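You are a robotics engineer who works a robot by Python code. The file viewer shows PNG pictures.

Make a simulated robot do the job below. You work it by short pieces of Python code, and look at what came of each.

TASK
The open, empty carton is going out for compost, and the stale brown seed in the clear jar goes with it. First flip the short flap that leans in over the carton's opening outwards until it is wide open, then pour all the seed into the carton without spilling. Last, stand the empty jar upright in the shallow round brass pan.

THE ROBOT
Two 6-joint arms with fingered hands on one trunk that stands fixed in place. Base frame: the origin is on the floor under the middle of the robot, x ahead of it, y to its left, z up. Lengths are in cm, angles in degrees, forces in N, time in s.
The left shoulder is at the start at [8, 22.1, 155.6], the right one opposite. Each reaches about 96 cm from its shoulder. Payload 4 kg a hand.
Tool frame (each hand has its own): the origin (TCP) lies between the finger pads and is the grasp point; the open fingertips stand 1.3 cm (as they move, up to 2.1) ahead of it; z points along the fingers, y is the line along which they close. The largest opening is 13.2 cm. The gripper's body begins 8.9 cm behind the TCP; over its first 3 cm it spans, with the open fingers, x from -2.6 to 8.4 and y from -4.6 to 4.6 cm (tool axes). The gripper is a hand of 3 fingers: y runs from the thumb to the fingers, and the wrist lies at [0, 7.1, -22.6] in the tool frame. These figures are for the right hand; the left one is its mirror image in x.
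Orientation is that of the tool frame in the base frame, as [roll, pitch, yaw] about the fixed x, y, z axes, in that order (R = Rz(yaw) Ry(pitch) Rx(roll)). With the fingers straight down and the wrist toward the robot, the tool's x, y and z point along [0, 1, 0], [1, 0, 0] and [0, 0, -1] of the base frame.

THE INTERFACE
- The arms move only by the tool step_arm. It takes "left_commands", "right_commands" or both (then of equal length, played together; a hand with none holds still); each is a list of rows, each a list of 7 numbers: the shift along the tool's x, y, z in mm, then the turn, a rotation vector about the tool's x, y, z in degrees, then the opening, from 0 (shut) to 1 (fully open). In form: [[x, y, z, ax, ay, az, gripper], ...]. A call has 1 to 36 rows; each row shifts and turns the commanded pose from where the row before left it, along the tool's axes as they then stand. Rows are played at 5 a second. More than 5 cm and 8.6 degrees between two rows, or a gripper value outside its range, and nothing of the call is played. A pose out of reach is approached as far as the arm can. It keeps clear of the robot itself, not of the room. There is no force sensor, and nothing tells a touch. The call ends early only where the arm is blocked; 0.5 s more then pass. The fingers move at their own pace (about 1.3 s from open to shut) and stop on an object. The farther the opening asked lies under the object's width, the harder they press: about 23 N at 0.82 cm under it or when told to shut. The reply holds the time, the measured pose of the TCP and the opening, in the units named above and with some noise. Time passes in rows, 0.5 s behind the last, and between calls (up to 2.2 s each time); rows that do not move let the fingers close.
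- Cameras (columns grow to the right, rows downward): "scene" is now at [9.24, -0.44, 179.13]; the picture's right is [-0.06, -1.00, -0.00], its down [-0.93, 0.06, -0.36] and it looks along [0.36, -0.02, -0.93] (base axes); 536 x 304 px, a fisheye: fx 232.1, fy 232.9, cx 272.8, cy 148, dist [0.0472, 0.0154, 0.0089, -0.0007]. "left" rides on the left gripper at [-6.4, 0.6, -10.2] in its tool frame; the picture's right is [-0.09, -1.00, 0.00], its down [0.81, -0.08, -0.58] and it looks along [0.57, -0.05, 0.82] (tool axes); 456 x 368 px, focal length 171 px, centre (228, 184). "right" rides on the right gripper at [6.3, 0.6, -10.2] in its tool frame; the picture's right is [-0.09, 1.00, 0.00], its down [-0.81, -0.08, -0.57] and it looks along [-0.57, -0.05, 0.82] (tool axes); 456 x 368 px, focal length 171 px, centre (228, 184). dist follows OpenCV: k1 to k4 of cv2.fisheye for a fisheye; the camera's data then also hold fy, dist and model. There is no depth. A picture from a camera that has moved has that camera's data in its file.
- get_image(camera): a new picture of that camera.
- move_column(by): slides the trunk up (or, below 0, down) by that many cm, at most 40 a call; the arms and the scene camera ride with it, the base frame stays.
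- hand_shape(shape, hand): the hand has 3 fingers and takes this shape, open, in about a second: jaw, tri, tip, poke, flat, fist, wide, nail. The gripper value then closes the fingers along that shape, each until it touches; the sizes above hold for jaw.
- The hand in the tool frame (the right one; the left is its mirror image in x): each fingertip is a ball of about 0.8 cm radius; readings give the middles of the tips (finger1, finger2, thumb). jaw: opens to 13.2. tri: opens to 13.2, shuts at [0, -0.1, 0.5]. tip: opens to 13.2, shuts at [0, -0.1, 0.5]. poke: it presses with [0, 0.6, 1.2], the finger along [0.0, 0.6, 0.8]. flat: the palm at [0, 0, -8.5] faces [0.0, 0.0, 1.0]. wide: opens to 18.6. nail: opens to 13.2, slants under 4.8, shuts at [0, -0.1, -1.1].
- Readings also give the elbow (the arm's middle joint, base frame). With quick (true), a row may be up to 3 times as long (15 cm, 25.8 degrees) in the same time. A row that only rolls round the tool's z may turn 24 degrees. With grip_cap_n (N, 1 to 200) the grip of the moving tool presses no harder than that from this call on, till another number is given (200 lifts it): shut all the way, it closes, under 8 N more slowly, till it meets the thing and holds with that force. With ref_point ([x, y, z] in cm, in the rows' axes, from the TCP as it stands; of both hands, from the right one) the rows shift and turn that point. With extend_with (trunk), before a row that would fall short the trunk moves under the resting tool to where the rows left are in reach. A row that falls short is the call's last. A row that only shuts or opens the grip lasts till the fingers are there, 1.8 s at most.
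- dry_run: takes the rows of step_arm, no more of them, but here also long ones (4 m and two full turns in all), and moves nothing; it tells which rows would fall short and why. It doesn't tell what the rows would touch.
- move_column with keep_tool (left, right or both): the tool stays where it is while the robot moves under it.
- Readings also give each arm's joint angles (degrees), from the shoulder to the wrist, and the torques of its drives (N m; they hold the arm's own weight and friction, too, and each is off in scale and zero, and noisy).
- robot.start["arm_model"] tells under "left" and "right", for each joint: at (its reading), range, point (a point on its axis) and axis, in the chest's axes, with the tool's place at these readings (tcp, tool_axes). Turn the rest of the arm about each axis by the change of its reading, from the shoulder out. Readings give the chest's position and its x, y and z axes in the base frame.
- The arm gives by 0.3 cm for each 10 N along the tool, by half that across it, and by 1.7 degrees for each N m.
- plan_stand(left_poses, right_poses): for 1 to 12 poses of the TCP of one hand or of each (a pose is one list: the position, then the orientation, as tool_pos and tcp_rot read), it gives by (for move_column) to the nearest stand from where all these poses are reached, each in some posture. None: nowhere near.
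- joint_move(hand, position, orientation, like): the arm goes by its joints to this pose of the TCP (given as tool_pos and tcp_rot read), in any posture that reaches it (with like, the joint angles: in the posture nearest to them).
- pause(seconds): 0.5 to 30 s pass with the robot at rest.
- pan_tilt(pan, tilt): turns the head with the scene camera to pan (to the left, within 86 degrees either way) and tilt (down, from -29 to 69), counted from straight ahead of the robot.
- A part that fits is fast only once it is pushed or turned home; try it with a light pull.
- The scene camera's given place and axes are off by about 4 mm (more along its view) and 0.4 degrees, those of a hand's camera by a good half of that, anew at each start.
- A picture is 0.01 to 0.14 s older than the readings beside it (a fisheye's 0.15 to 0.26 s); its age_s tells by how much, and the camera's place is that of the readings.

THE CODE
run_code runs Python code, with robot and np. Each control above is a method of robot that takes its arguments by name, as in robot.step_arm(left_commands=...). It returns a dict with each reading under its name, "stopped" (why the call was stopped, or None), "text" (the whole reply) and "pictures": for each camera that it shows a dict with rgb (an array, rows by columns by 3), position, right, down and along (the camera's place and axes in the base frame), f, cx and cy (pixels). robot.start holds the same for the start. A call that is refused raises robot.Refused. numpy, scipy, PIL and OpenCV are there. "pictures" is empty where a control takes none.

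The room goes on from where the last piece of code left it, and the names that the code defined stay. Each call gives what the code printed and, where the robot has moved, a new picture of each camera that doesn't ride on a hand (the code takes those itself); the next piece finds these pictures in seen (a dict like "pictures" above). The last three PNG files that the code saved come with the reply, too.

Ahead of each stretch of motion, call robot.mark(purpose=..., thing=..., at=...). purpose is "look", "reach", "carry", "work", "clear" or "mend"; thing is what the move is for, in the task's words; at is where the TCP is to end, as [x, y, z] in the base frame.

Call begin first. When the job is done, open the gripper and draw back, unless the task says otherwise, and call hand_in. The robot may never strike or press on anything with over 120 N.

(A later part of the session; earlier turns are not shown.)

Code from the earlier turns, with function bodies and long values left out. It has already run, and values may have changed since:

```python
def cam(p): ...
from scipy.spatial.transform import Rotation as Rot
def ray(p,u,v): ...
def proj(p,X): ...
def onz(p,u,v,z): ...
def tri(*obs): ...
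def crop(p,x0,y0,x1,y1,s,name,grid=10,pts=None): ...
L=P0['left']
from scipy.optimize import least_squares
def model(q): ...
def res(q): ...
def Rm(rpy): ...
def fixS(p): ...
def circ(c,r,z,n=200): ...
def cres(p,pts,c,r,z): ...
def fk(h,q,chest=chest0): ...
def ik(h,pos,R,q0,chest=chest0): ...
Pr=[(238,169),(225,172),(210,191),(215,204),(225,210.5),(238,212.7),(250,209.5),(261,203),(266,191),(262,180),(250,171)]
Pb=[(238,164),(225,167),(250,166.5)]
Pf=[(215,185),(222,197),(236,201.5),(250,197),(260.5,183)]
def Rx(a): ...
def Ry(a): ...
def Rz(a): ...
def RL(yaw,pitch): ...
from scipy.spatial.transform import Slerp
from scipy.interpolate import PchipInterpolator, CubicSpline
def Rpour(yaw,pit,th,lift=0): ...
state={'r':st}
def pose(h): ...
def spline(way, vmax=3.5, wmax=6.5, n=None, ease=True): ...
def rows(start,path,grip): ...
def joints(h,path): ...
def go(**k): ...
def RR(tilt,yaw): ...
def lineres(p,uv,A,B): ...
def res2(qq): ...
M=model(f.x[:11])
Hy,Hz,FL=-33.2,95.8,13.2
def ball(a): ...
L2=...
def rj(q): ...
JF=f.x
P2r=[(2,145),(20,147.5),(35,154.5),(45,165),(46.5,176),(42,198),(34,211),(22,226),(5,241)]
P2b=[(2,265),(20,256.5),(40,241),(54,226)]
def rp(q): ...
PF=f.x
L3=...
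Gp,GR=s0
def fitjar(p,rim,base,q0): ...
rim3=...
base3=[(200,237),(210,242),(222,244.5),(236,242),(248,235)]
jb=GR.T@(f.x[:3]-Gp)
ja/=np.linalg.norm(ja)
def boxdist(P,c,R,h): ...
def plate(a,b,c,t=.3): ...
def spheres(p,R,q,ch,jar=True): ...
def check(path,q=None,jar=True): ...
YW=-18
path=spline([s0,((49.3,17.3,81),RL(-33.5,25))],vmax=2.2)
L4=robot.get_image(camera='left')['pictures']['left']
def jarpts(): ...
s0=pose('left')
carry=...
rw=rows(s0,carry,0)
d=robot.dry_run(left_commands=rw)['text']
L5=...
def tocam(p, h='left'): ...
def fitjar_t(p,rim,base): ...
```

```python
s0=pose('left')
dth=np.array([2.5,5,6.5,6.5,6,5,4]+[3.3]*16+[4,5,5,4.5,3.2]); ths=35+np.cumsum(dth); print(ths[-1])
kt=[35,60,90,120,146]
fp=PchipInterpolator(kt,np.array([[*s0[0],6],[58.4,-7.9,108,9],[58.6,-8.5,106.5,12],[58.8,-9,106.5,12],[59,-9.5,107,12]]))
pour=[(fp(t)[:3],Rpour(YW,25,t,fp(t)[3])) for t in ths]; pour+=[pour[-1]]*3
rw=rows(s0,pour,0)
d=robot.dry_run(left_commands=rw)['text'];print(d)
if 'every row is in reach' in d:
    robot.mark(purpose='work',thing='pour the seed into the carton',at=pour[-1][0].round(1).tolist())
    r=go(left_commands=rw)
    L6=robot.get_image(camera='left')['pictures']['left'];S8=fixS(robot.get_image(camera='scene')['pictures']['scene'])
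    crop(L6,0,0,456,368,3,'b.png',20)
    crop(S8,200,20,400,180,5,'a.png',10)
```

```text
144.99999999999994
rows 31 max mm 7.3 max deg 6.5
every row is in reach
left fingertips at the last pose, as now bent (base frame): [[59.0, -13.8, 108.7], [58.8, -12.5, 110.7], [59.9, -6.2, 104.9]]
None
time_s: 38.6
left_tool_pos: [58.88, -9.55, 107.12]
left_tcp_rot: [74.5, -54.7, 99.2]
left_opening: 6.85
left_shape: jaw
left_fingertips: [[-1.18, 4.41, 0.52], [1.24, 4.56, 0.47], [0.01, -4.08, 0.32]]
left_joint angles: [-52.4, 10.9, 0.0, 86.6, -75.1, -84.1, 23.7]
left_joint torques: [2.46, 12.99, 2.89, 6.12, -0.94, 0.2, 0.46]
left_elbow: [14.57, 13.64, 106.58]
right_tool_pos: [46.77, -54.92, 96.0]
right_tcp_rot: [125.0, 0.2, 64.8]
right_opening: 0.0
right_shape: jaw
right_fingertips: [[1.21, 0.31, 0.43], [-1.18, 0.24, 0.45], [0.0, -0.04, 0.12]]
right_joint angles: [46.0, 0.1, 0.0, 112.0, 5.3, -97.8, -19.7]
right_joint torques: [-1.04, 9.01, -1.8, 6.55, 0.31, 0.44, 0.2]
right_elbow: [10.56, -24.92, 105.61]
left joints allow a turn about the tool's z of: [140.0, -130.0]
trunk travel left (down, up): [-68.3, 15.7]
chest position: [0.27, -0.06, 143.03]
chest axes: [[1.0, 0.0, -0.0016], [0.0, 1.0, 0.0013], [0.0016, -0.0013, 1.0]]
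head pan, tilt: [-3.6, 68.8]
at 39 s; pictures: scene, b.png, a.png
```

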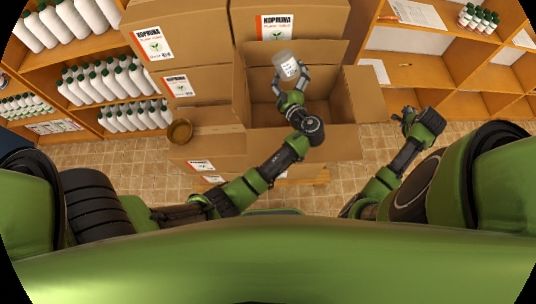

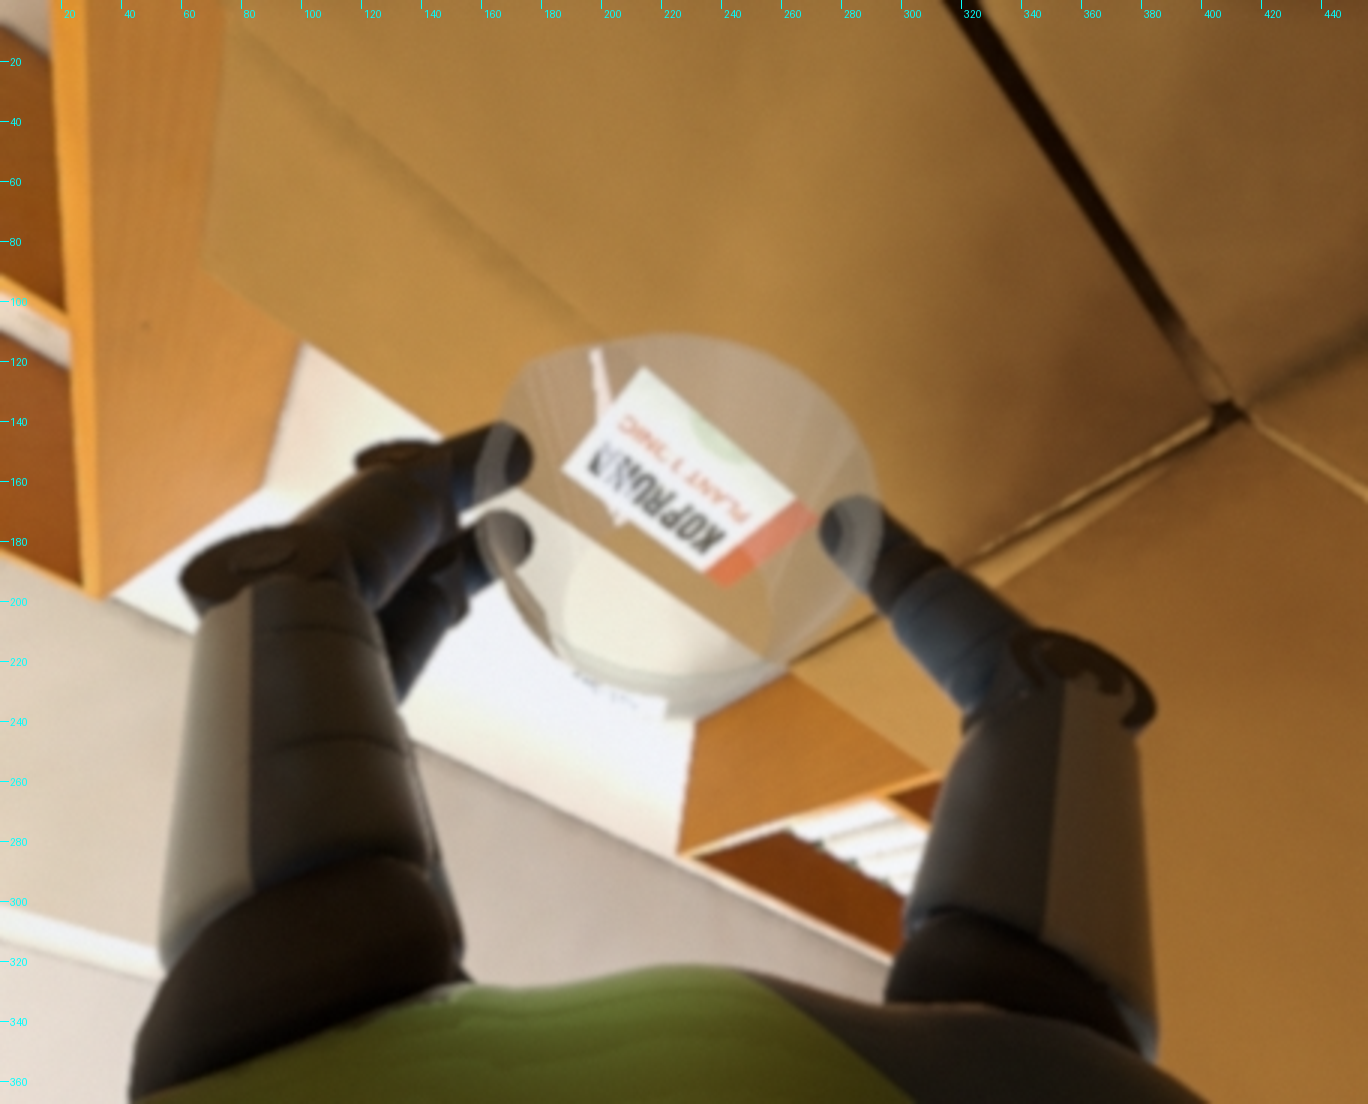

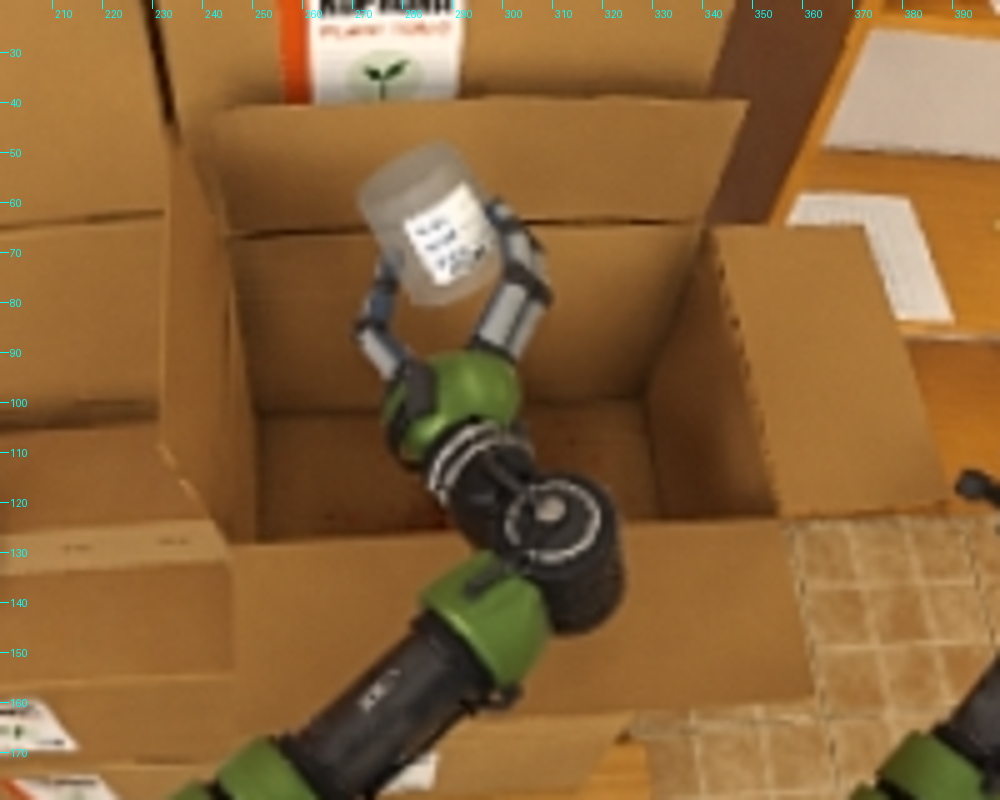

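```python
crop(L6,145,100,305,255,7,'a.png',10)
jb,ja=fitjar_t(L6,[(222,110.3),(250,115),(275,130.5),(290,152),(293,170),(283,197),(260,217),(228,225),(200,219),(160,176),(158,160)],[(210,238.5),(222,240),(236,238)])
s0=pose('left'); PIT=np.degrees(np.arctan2(-ja[2],-ja[0]))+.5
Rp=RL(12,PIT); above=np.array([PF[0],PF[1],75.2])-Rp@jb
back=spline([s0,((58.5,-8,111),Rpour(YW,25,100,10)),((57.7,-1,116.5),Rpour(-16,26,56,5)),((56.8,10,118),Rpour(-10,27,20,1)),((56,22,113.5),RL(-2,PIT)),((55.8,35.5,98),RL(8,PIT)),(above,Rp)],vmax=4.0,wmax=7.7)
check(back)
rw=rows(s0,back,0)
d=robot.dry_run(left_commands=rw[:36])['text'];print(d)
```

```text
base [5.44 0.18 2.99] axis [-0.872  0.023 -0.489] pitch 29.3 side 1.3 axis at grip [ 0.    0.32 -0.06] rms 0.38
[ 58.9  -9.5 107.3] [-52.  12.  86. -73. -85.  24.] 0.0 nwall 4.7 4 tilt 138.0 lip [ 60.  -9. 103.]
[ 58.8  -9.5 107.7] [-52.  12.  88. -69. -86.  26.] 0.0 nflap 5.5 4 tilt 133.0 lip [ 59.  -9. 104.]
[ 58.8  -9.3 108.3] [-52.  13.  91. -63. -88.  28.] 0.0 back 6.2 18 tilt 126.0 lip [ 59.  -9. 104.]
[ 58.7  -9.1 108.9] [-52.  13.  94. -58. -90.  30.] 0.0 back 6.3 18 tilt 119.0 lip [ 59.  -9. 105.]
[ 58.7  -8.8 109.6] [-51.  14.  97. -53. -91.  33.] 0.0 back 6.4 18 tilt 112.0 lip [ 58.  -9. 106.]
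[ 58.6  -8.4 110.3] [-51.  14. 100. -47. -93.  35.] 0.0 back 6.5 18 tilt 105.0 lip [ 58.  -9. 106.]
[ 58.5  -8.  111. ] [-50.  14. 103. -42. -94.  38.] 0.0 back 6.7 19 tilt 98.0 lip [ 58.  -9. 107.]
[ 58.4  -7.4 111.9] [-48.  14. 106. -37. -95.  40.] 0.0 back 6.8 19 tilt 91.0 lip [ 58.  -9. 108.]
[ 58.3  -6.5 112.9] [-47.  14. 110. -32. -97.  43.] 0.0 back 7.0 19 tilt 84.0 lip [ 57.  -9. 110.]
[ 58.2  -5.3 114. ] [-44.  14. 114. -26. -98.  46.] 0.0 back 7.3 19 tilt 76.0 lip [ 57.  -8. 111.]
[ 58.  -4. 115.] [-42.  13. 118. -20. -99.  49.] 0.0 lflap 6.9 13 tilt 69.0 lip [ 57.  -7. 113.]
[ 57.9  -2.5 115.9] [-39.  13. 122. -14. -99.  52.] 0.0 lflap 6.1 13 tilt 62.0 lip [ 57.  -6. 114.]
[ 57.7  -1.  116.5] [-36.  12. 125.  -8. -99.  56.] 0.0 lflap 5.3 13 tilt 55.0 lip [ 57.  -5. 115.]
[ 57.5   0.7 116.9] [-32.  11. 129.  -1. -98.  59.] 0.0 lflap 4.5 13 tilt 47.0 lip [ 56.  -3. 116.]
[ 57.4   2.7 117.4] [-28.   9. 132.   6. -97.  63.] 0.0 lflap 3.6 13 tilt 40.0 lip [ 56.  -1. 117.]
[ 57.2   4.9 117.7] [-22.   7. 134.  14. -95.  66.] 0.0 lflap 2.9 13 tilt 33.0 lip [ 56.   1. 118.]
[ 57.    7.4 117.9] [-17.   6. 136.  21. -93.  68.] 0.0 lflap 2.3 14 tilt 25.0 lip [ 56.   3. 118.]
[ 56.8  10.  118. ] [-10.   4. 138.  29. -91.  71.] 0.0 lflap 2.1 15 tilt 19.0 lip [ 56.   6. 119.]
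[ 56.5  13.4 117.4] [ -3.   2. 138.  37. -89.  72.] 0.0 lflap 2.7 15 tilt 11.0 lip [ 56.  10. 119.]
[ 56.2  17.3 115.9] [  6.  -1. 137.  46. -86.  71.] 0.0 lflap 5.0 15 tilt 4.0 lip [ 56.  14. 118.]
[ 56.   21.  114.1] [ 13.  -3. 135.  53. -85.  69.] 0.0 lflap 7.7 6 tilt 1.0 lip [ 58.  24. 116.]
[ 56.   24.1 112.1] [ 18.  -5. 132.  56. -84.  66.] 0.0 lflap 8.7 6 tilt 2.0 lip [ 57.  28. 114.]
[ 55.9  27.1 109.6] [ 22.  -6. 129.  58. -83.  61.] 0.0 lflap 10.4 6 tilt 2.0 lip [ 57.  31. 111.]
[ 55.9  29.9 106.7] [ 26.  -7. 124.  60. -81.  55.] 0.0 back 11.4 31 tilt 2.0 lip [ 56.  34. 109.]
[ 55.8  32.4 103.4] [ 29.  -8. 120.  61. -79.  50.] 0.0 back 11.5 31 tilt 2.0 lip [ 57.  36. 105.]
[ 55.8  34.5 100.1] [ 31.  -8. 114.  62. -77.  44.] 0.0 back 11.5 31 tilt 1.0 lip [ 57.  39. 102.]
[55.8 36.  96.8] [ 33.  -8. 108.  63. -75.  39.] 0.0 back 11.5 31 tilt 1.0 lip [57. 40. 99.]
[55.8 37.4 93.3] [ 35.  -7. 102.  65. -73.  33.] 0.0 back 11.5 31 tilt 1.0 lip [56. 41. 95.]
[55.9 38.5 89.7] [ 36.  -6.  95.  67. -70.  27.] 0.0 back 11.4 31 tilt 1.0 lip [57. 43. 92.]
[56.  39.5 85.8] [ 36.  -4.  86.  69. -68.  21.] 0.0 back 11.3 31 tilt 1.0 lip [57. 44. 88.]
[56.1 39.9 82.8] [ 37.  -2.  79.  71. -66.  16.] 0.0 back 11.2 31 tilt 1.0 lip [57. 44. 85.]
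[56.2 40.1 81.4] [ 37.  -1.  76.  72. -65.  13.] 0.0 back 11.1 31 tilt 1.0 lip [57. 44. 83.]
rows 32 max mm 41.9 max deg 7.8
every row is in reach
left fingertips at the last pose, as now bent (base frame): [[56.5, 44.6, 82.0], [55.3, 44.4, 79.9], [57.5, 36.1, 81.1]]
at 39 s; pictures: scene, a.png
```

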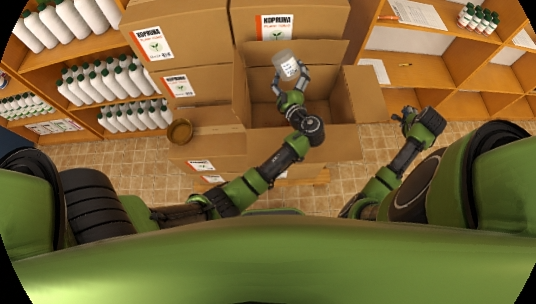

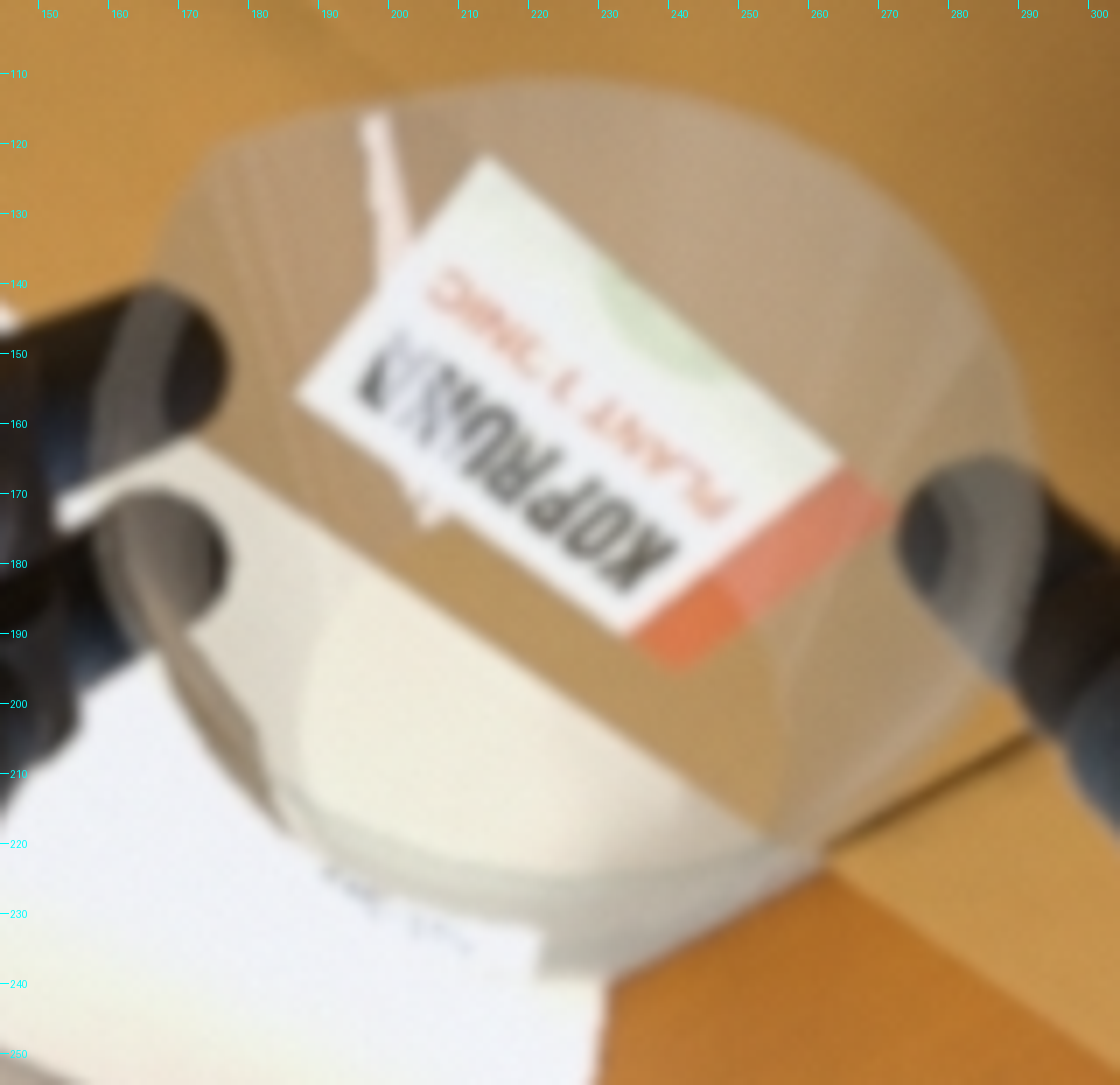

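```python
back=spline([s0,((58.5,-8,111.3),Rpour(YW,25,100,10)),((57.9,-1,117.3),Rpour(-16,26,56,5)),((57.2,10,119.3),Rpour(-10,27,20,1)),((56.3,22,114.5),RL(-2,PIT)),((55.8,35.5,98),RL(8,PIT)),(above,Rp)],vmax=3.9,wmax=7.7)
rw=rows(s0,back,0)
d=robot.dry_run(left_commands=rw)['text'];print(d)
if 'every row is in reach' in d:
    robot.mark(purpose='carry',thing='empty jar to the brass pan',at=above.round(1).tolist())
    r=go(left_commands=rw)
    L7=robot.get_image(camera='left')['pictures']['left'];S9=fixS(robot.get_image(camera='scene')['pictures']['scene'])
    crop(L7,100,60,360,320,4,'b.png',10,pts=proj(L7,circ(PF,PF[2],PF[3],24)))
    crop(S9,140,20,400,200,5,'a.png',10)
    crop(L7,145,100,305,255,7,'c.png',10)
```

```text
rows 32 max mm 42.4 max deg 7.9
every row is in reach
left fingertips at the last pose, as now bent (base frame): [[56.5, 44.6, 82.0], [55.3, 44.4, 80.0], [57.5, 36.1, 81.1]]
None
time_s: 46.8
left_tool_pos: [56.45, 40.23, 81.2]
left_tcp_rot: [-179.4, 60.3, -167.8]
left_opening: 6.79
left_shape: jaw
left_fingertips: [[-1.18, 4.23, 0.45], [1.24, 4.56, 0.47], [0.01, -4.08, 0.32]]
left_joint angles: [37.4, -1.2, 0.0, 75.2, 72.6, -65.7, 12.0]
left_joint torques: [2.15, 8.86, 2.47, 5.87, 0.64, -0.11, -0.08]
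left_elbow: [10.56, 24.06, 105.34]
right_tool_pos: [46.77, -54.84, 96.04]
right_tcp_rot: [125.0, 0.2, 64.9]
right_opening: 0.0
right_shape: jaw
right_fingertips: [[1.21, 0.31, 0.43], [-1.18, 0.24, 0.45], [0.0, -0.04, 0.12]]
right_joint angles: [46.1, 0.1, 0.0, 111.9, 5.3, -97.8, -19.7]
right_joint torques: [-0.83, 8.99, -1.95, 6.28, 0.3, 0.47, 0.11]
right_elbow: [10.66, -24.68, 105.3]
left joints allow a turn about the tool's z of: [240.0, -90.0]
trunk travel left (down, up): [-68.3, 15.7]
chest position: [0.21, 0.03, 142.96]
chest axes: [[1.0, 0.0, -0.0015], [0.0, 1.0, 0.0002], [0.0015, -0.0002, 1.0]]
head pan, tilt: [-3.6, 68.8]
at 47 s; pictures: scene, b.png, a.png, c.png
```

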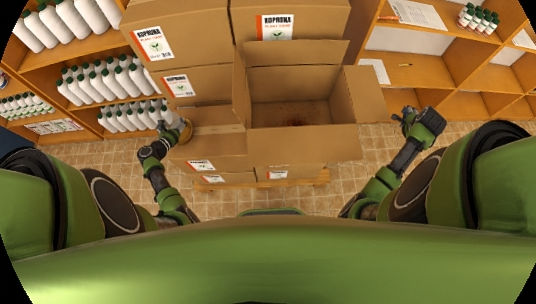

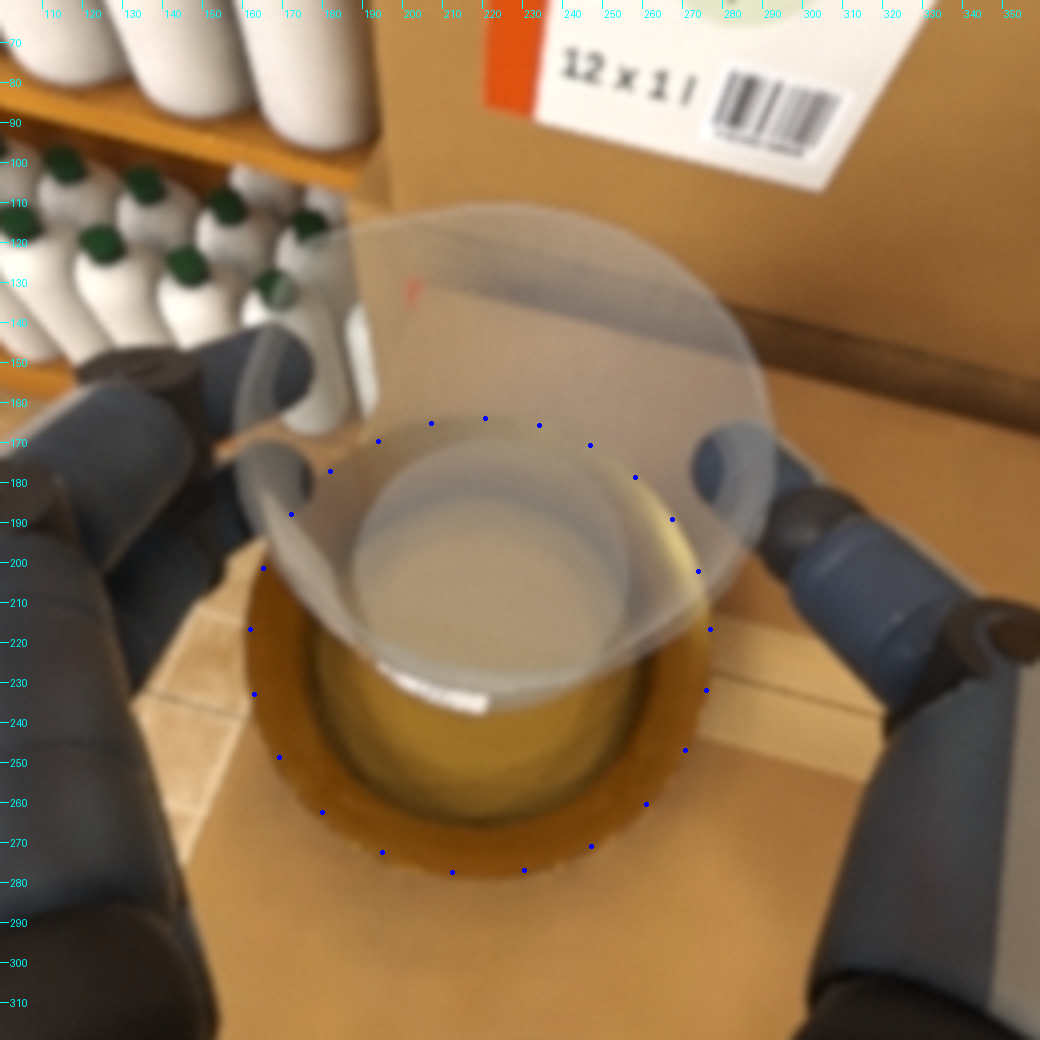

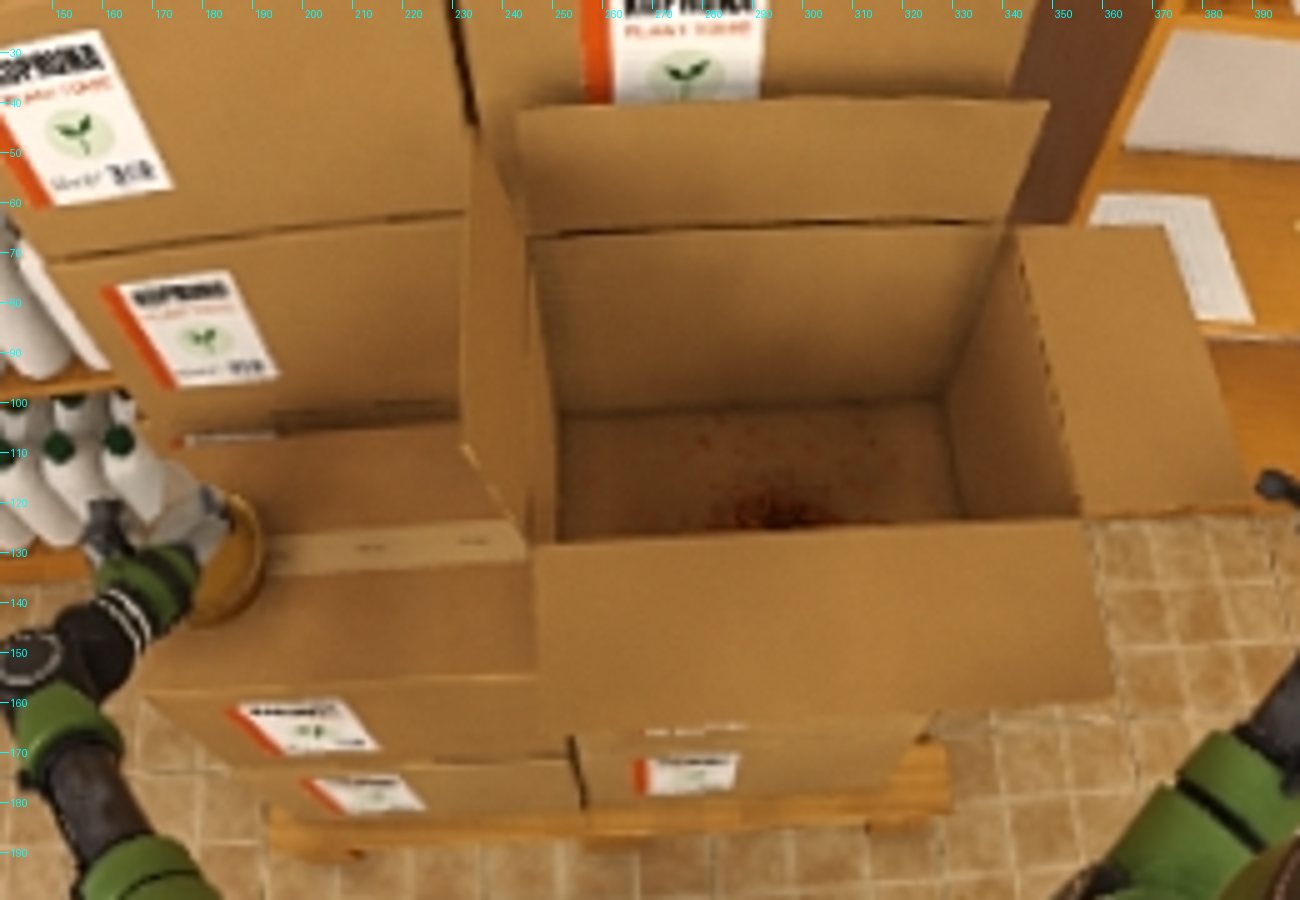

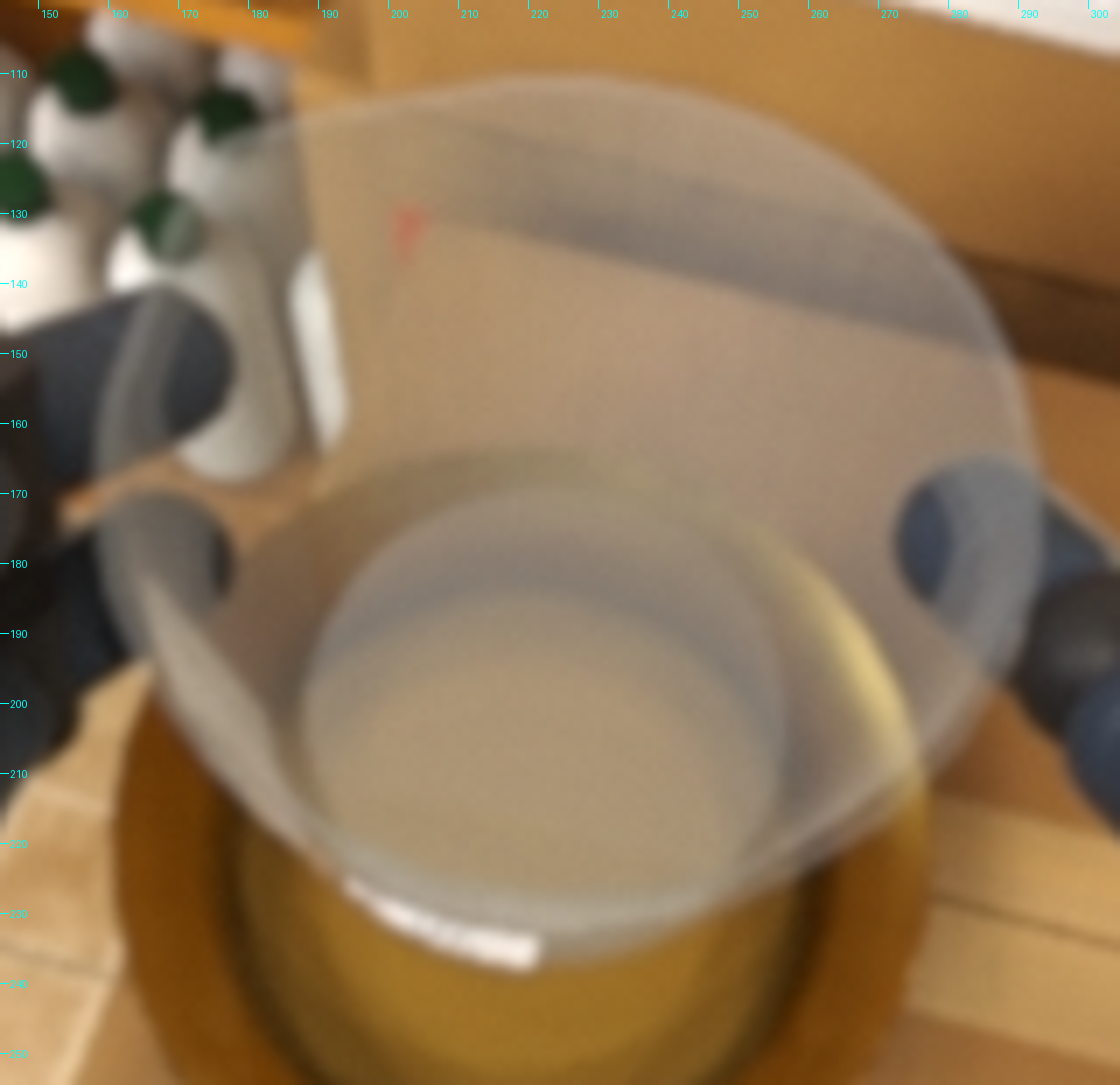

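```python
jb,ja=fitjar_t(L7,[(222,110),(250,114.7),(275,130.5),(290,153),(293.3,172),(283,199),(260,219),(228,228.7),(200,222.5),(160,178),(158,162)],[(205,235.5),(220,238),(236,236)])
Pr7=[(160.5,218),(162.5,238),(175,259),(195,273),(220,279.3),(245,273),(265,257),(277.3,220),(270,192),(250,172),(222,163.3),(195,168.5)]
Pf7=[(177,225),(184,248),(200,262),(220,266),(240,261),(255,247),(261.5,225)]
def rp(q):
    c=q[:2];rt,zt,rb,zb,rf,zf=q[2:8]
    return np.array(cres(L,Pr,c,rt,zt)+cres(L,Pb,c,rb,zb)+cres(L2,P2r,c,rt,zt)+cres(L2,P2b,c,rb,zb)+cres(L7,Pr7,c,rt,zt)+cres(L7,Pf7,c,rf,zf)+cres(L,Pf,c,rf,zf)+cres(L2,[(2,174.5),(20,171.5),(32,171)],c,rf,zf))
f=least_squares(rp,[56,40,6.5,72.5,5.7,68.5,5.4,69]);print(f.x.round(2),f.fun.round(1))
p,R=pose('left');print('jar base',p+R@jb,'axis',R@ja)
```

```text
base [5.36 0.22 3.13] axis [-0.854  0.017 -0.52 ] pitch 31.3 side 1.0 axis at grip [ 0.    0.33 -0.13] rms 0.57
[56.01 40.27  6.64 72.52  5.78 68.72  5.59 69.12] [-0.4 -0.6 -0.4 -0.6 -0.8 -0.8 -1.5 -0.   0.  -0.7 -0.5 -0.3 -0.1  0.2
  0.7  0.1 -0.5 -0.2 -0.8 -0.1 -0.   0.6  0.6 -0.   0.3 -0.2  0.   0.5
  0.8  0.2 -0.4  0.4  0.  -0.  -0.3  0.5  0.3  0.5  0.4 -0.4 -0.1 -0.1
 -0.4  0.1  0.4  0.4 -0.1 -0.1 -0.1 -0.9  1.2  0.4 -0.2  0.1]
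jar base [56.47786675 40.42640596 74.98912683] axis [-0.0326905   0.01624688  0.99933346]
at 47 s; pictures: none, as the robot has not moved
```

```python
s0=pose('left'); a=s0[1]@ja
ax=np.cross(a,[0,0,1.]); Rend=Rot.from_rotvec(ax/np.linalg.norm(ax)*np.arcsin(np.linalg.norm(ax))*1.1).as_matrix()@s0[1]
T=np.array([56.02,40.27,68.8])-Rend@jb; print(T)
fr=np.array([.1,.3,.53,.73,.87,.95,1.0])
sl=Slerp([0,1],Rot.from_matrix([s0[1],Rend]))
path=[]
for t in fr:
    u=min(1,t/.7); pp=s0[0]+(T-s0[0])*np.array([u,u,t]); path.append((pp,sl(u).as_matrix()))
rw=rows(s0,path,0)
d=robot.dry_run(left_commands=rw)['text'];print(d)
if 'every row is in reach' in d:
    robot.mark(purpose='carry',thing='empty jar into the brass pan',at=T.round(1).tolist())
    r=go(left_commands=rw)
    L8=robot.get_image(camera='left')['pictures']['left'];S10=fixS(robot.get_image(camera='scene')['pictures']['scene'])
    crop(L8,100,60,360,320,4,'b.png',10,pts=proj(L8,circ(PF,PF[2],PF[3],24)))
    crop(L8,145,100,305,255,7,'c.png',10)
    p,R=pose('left');print('jar base',p+R@jb,'axis',R@ja)
```

```text
[56.21541795 39.96262361 75.00335627]
rows 7 max mm 14.3 max deg 0.8
every row is in reach
left fingertips at the last pose, as now bent (base frame): [[56.3, 44.2, 75.9], [55.0, 44.2, 73.9], [57.3, 35.9, 74.8]]
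None
time_s: 48.7
left_tool_pos: [56.14, 39.9, 75.03]
left_tcp_rot: [177.6, 58.4, -170.2]
left_opening: 6.74
left_shape: jaw
left_fingertips: [[-1.18, 4.23, 0.45], [1.24, 4.56, 0.47], [0.01, -4.08, 0.32]]
left_joint angles: [36.5, 2.8, 0.0, 60.7, 75.1, -61.4, 2.5]
left_joint torques: [3.46, 9.67, 2.84, 5.0, 0.49, -0.56, -0.18]
left_elbow: [12.52, 25.39, 105.96]
right_tool_pos: [46.77, -54.83, 96.05]
right_tcp_rot: [125.0, 0.2, 64.9]
right_opening: 0.0
right_shape: jaw
right_fingertips: [[1.21, 0.31, 0.43], [-1.18, 0.24, 0.45], [0.0, -0.04, 0.12]]
right_joint angles: [46.1, 0.1, 0.0, 111.9, 5.3, -97.8, -19.7]
right_joint torques: [-0.25, 9.01, -1.46, 6.65, 0.24, 0.48, 0.13]
right_elbow: [10.66, -24.68, 105.3]
left joints allow a turn about the tool's z of: [240.0, -90.0]
trunk travel left (down, up): [-68.3, 15.7]
chest position: [0.22, 0.04, 142.96]
chest axes: [[1.0, 0.0, -0.0016], [0.0, 1.0, 0.0001], [0.0016, -0.0001, 1.0]]
head pan, tilt: [-3.6, 68.8]
jar base [55.93342928 40.2195032  68.8276179 ] axis [ 0.00491722 -0.00366905  0.99998118]
at 49 s; pictures: scene, b.png, c.png
```

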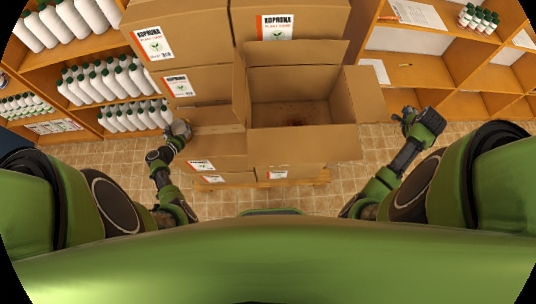

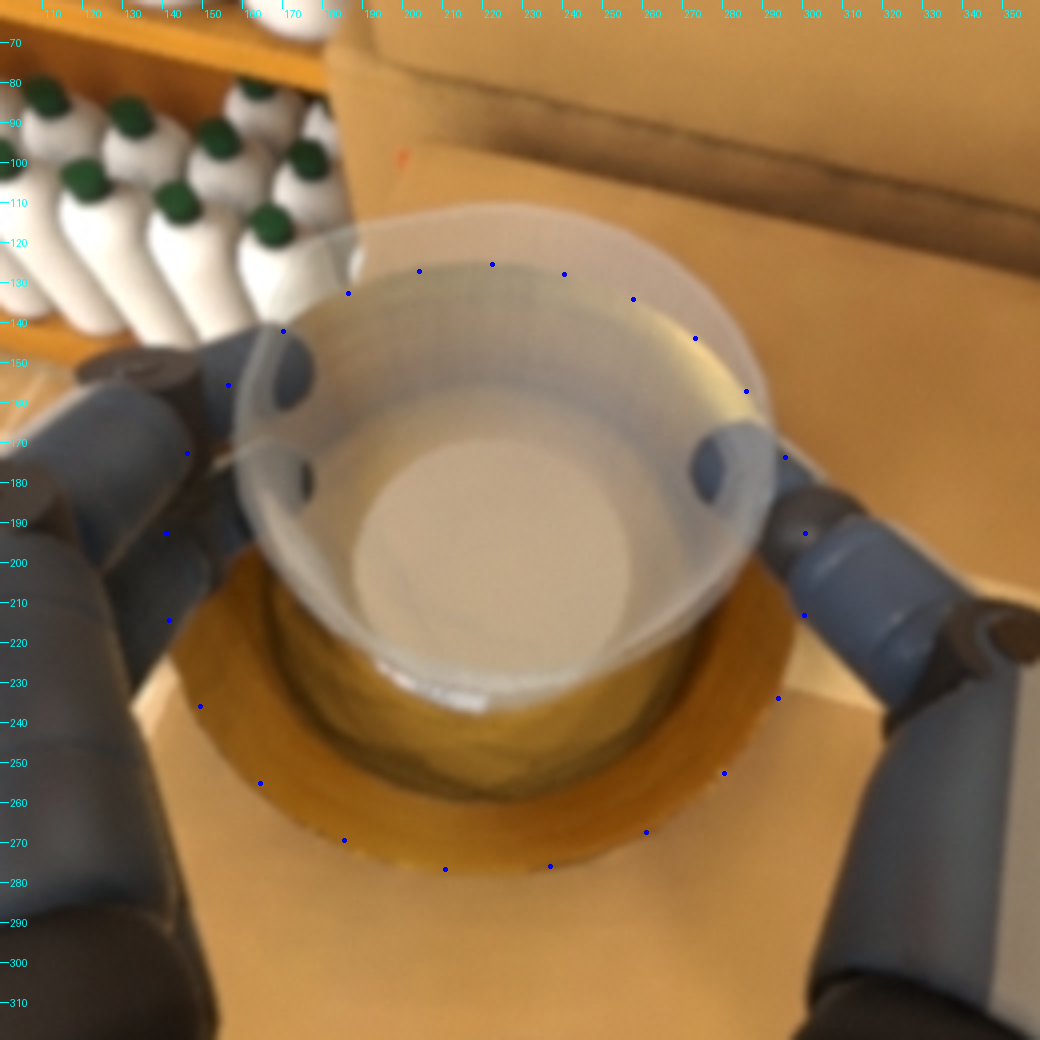

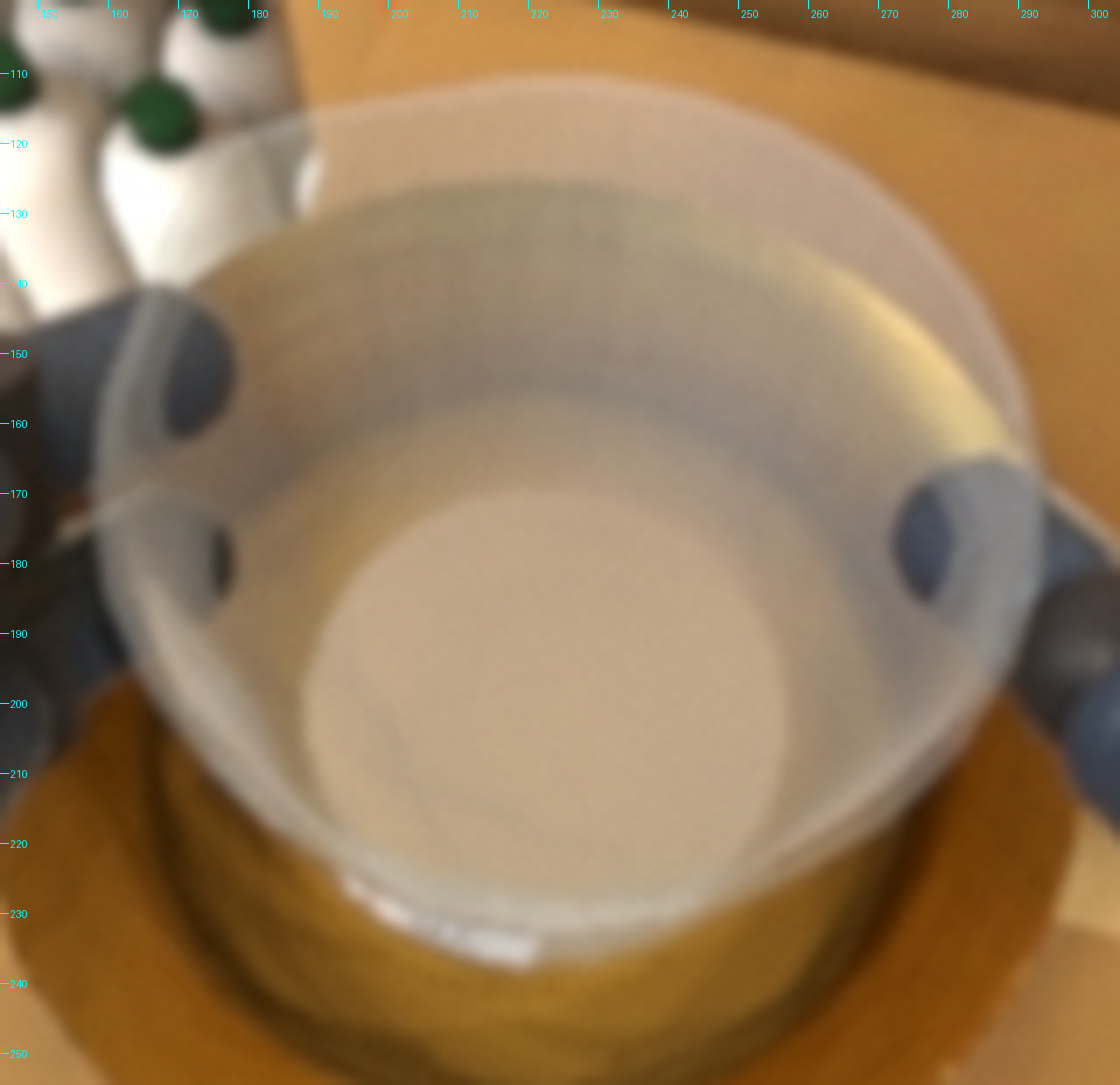

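```python
s0=pose('left')
E=s0[0]-15*s0[1][:,2]+[0,0,4]
path=spline([s0,(s0[0]-5*s0[1][:,2]+[0,0,.8],s0[1]),(E,s0[1])],vmax=2.8)
g=np.minimum(1,.86+.05*np.arange(len(path)))
rw=[[0,0,0,0,0,0,.82]]+rows(s0,path,g)
d=robot.dry_run(left_commands=rw)['text'];print(d)
if 'every row is in reach' in d:
    robot.mark(purpose='clear',thing='empty jar in the brass pan',at=E.round(1).tolist())
    r=go(left_commands=rw)
    L9=robot.get_image(camera='left')['pictures']['left'];S11=fixS(robot.get_image(camera='scene')['pictures']['scene'])
    c=(55.95,40.22)
    crop(L9,0,0,456,368,3,'b.png',20,pts=proj(L9,np.vstack([circ(PF,PF[2],PF[3],24),circ(c,JF[3],77.05,16)])))
    crop(S11,130,20,420,215,5,'a.png',10,pts=proj(S11,np.array([M[n] for n in ['nr','fr','nl','fl','Fr','Nr','Nl','Fl','Ln']]+[[x,Hy-FL,Hz] for x in (70.2,44)])))
```

```text
rows 9 max mm 24.3 max deg 0.0
every row is in reach
left fingertips at the last pose, as now bent (base frame): [[43.9, 41.4, 87.8], [42.6, 41.4, 85.8], [44.8, 33.1, 86.7]]
None
time_s: 52.2
left_tool_pos: [43.63, 36.79, 87.04]
left_tcp_rot: [177.6, 58.3, -170.2]
left_opening: 13.17
left_shape: jaw
left_fingertips: [[-1.16, 7.46, 0.53], [1.19, 7.39, 0.5], [0.01, -7.39, 0.41]]
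left_joint angles: [48.6, -21.5, 0.0, 104.9, 66.1, -79.1, 18.4]
left_joint torques: [2.72, 1.11, 2.08, 7.06, 0.59, -0.16, -0.1]
left_elbow: [1.37, 14.24, 106.59]
right_tool_pos: [46.77, -54.87, 96.02]
right_tcp_rot: [125.0, 0.2, 64.9]
right_opening: 0.0
right_shape: jaw
right_fingertips: [[1.21, 0.31, 0.43], [-1.18, 0.24, 0.45], [0.0, -0.04, 0.12]]
right_joint angles: [46.0, 0.2, 0.0, 111.8, 5.3, -97.8, -19.6]
right_joint torques: [-0.45, 8.93, -2.06, 6.17, 0.26, 0.44, 0.13]
right_elbow: [10.66, -24.68, 105.3]
left joints allow a turn about the tool's z of: [100.0, -20.0]
trunk travel left (down, up): [-68.3, 15.7]
chest position: [0.03, 0.03, 143.02]
chest axes: [[1.0, 0.0, -0.001], [0.0, 1.0, 0.0005], [0.001, -0.0005, 1.0]]
head pan, tilt: [-3.6, 68.8]
at 52 s; pictures: scene, b.png, a.png
```

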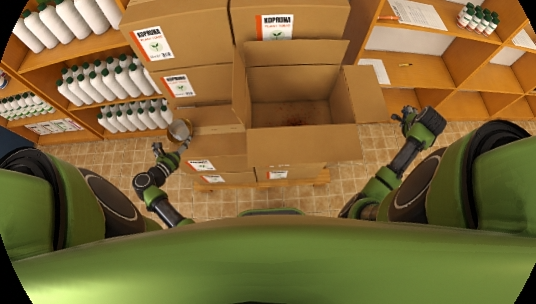

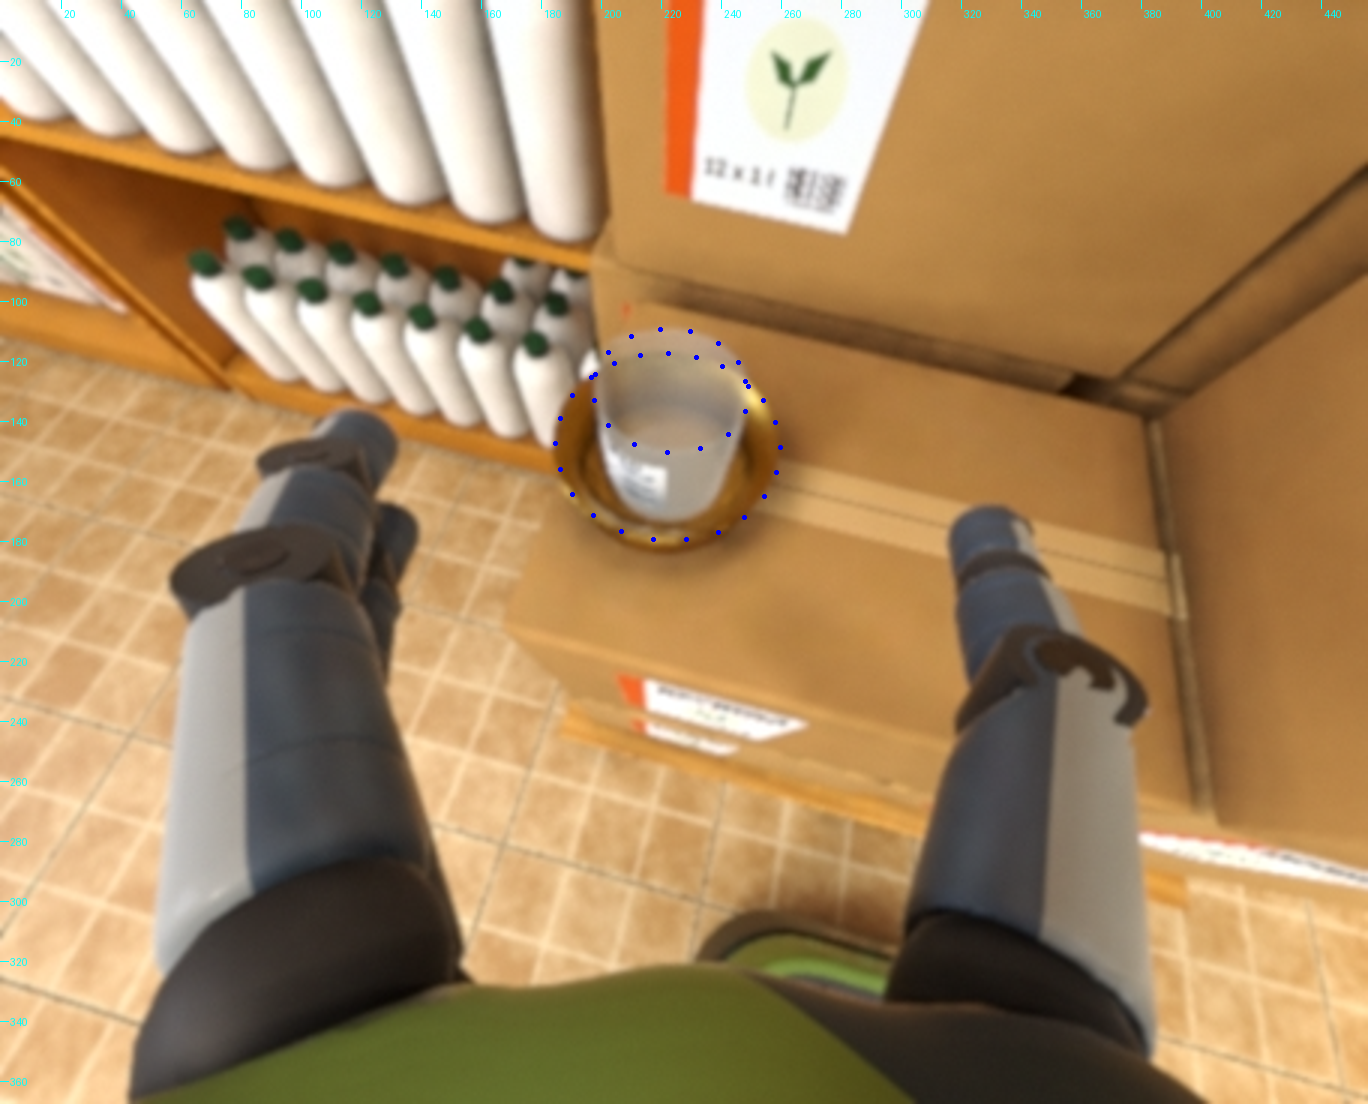

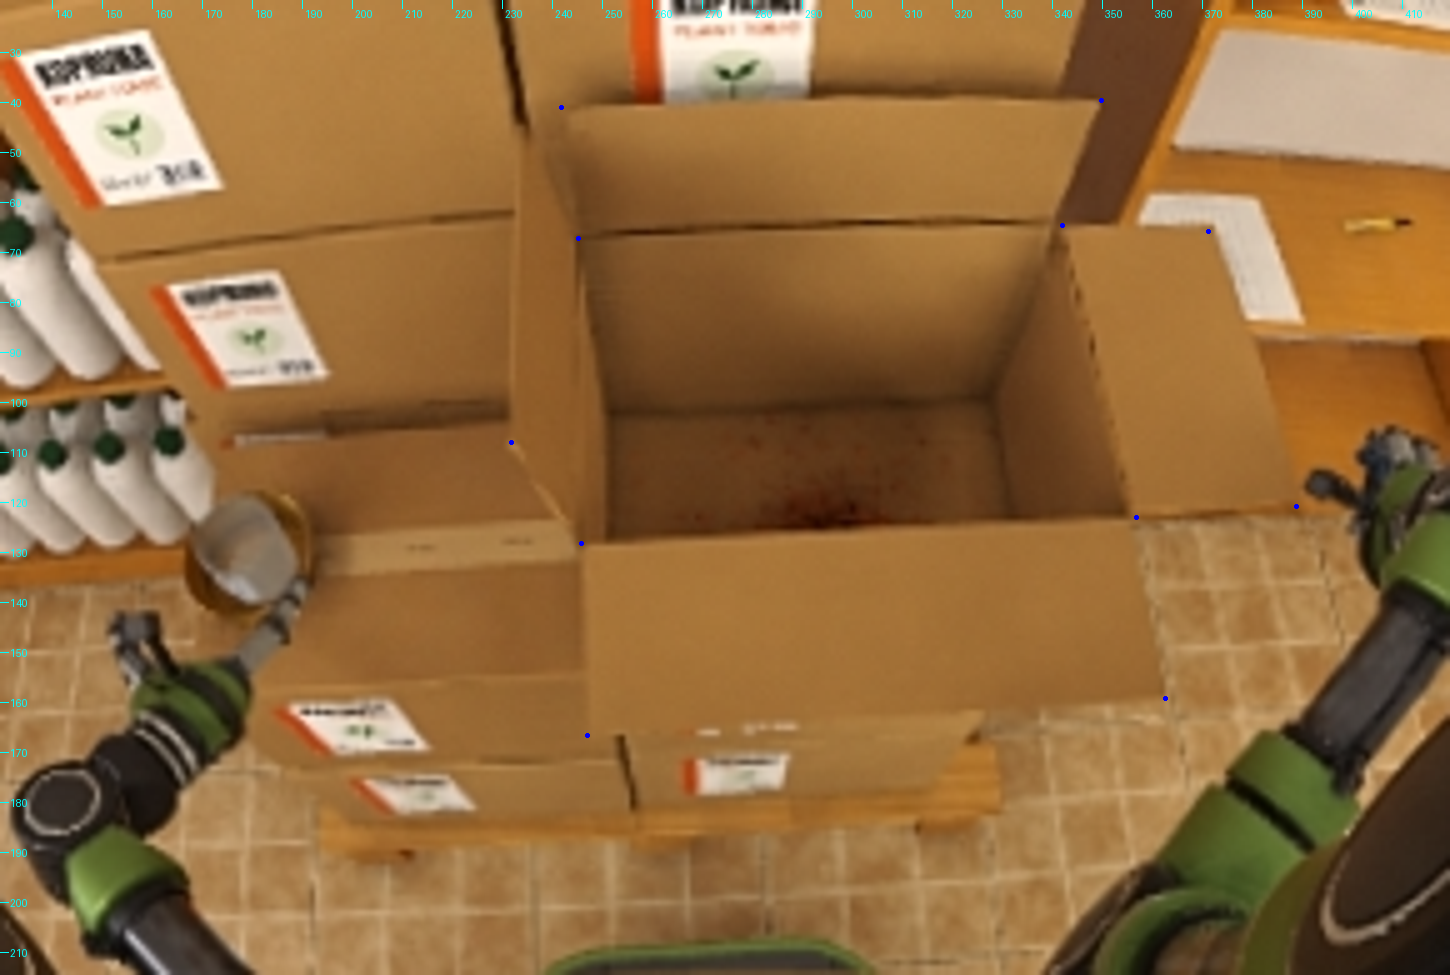

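```python
robot.mark(purpose='clear',thing='short flap',at=state['r']['right_tool_pos'])
r=go(right_commands=[[0,0,0,0,0,0,1]])
S12=fixS(robot.get_image(camera='scene')['pictures']['scene'])
crop(S12,130,20,440,215,4,'a.png',10)
```

```text
None
time_s: 53.2
left_tool_pos: [43.64, 36.79, 87.03]
left_tcp_rot: [177.6, 58.4, -170.2]
left_opening: 13.17
left_shape: jaw
left_fingertips: [[-1.16, 7.46, 0.53], [1.19, 7.39, 0.5], [0.01, -7.39, 0.41]]
left_joint angles: [48.6, -21.5, 0.0, 104.9, 66.1, -79.1, 18.3]
left_joint torques: [2.73, 1.36, 2.88, 6.82, 0.6, 0.0, -0.1]
left_elbow: [1.37, 14.24, 106.59]
right_tool_pos: [46.77, -54.86, 96.03]
right_tcp_rot: [125.0, 0.2, 64.9]
right_opening: 13.23
right_shape: jaw
right_fingertips: [[1.2, 7.34, 0.56], [-1.25, 7.43, 0.62], [-0.04, -7.45, 0.45]]
right_joint angles: [46.0, 0.2, 0.0, 111.8, 5.3, -97.8, -19.6]
right_joint torques: [-0.63, 8.61, -1.82, 6.95, 0.29, 0.45, 0.17]
right_elbow: [10.66, -24.68, 105.3]
right joints allow a turn about the tool's z of: [200.0, -140.0]
trunk travel left (down, up): [-68.3, 15.7]
chest position: [0.03, 0.03, 143.02]
chest axes: [[1.0, 0.0, -0.0011], [0.0, 1.0, 0.0005], [0.0011, -0.0005, 1.0]]
head pan, tilt: [-3.6, 68.8]
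at 53 s; pictures: scene, a.png
```

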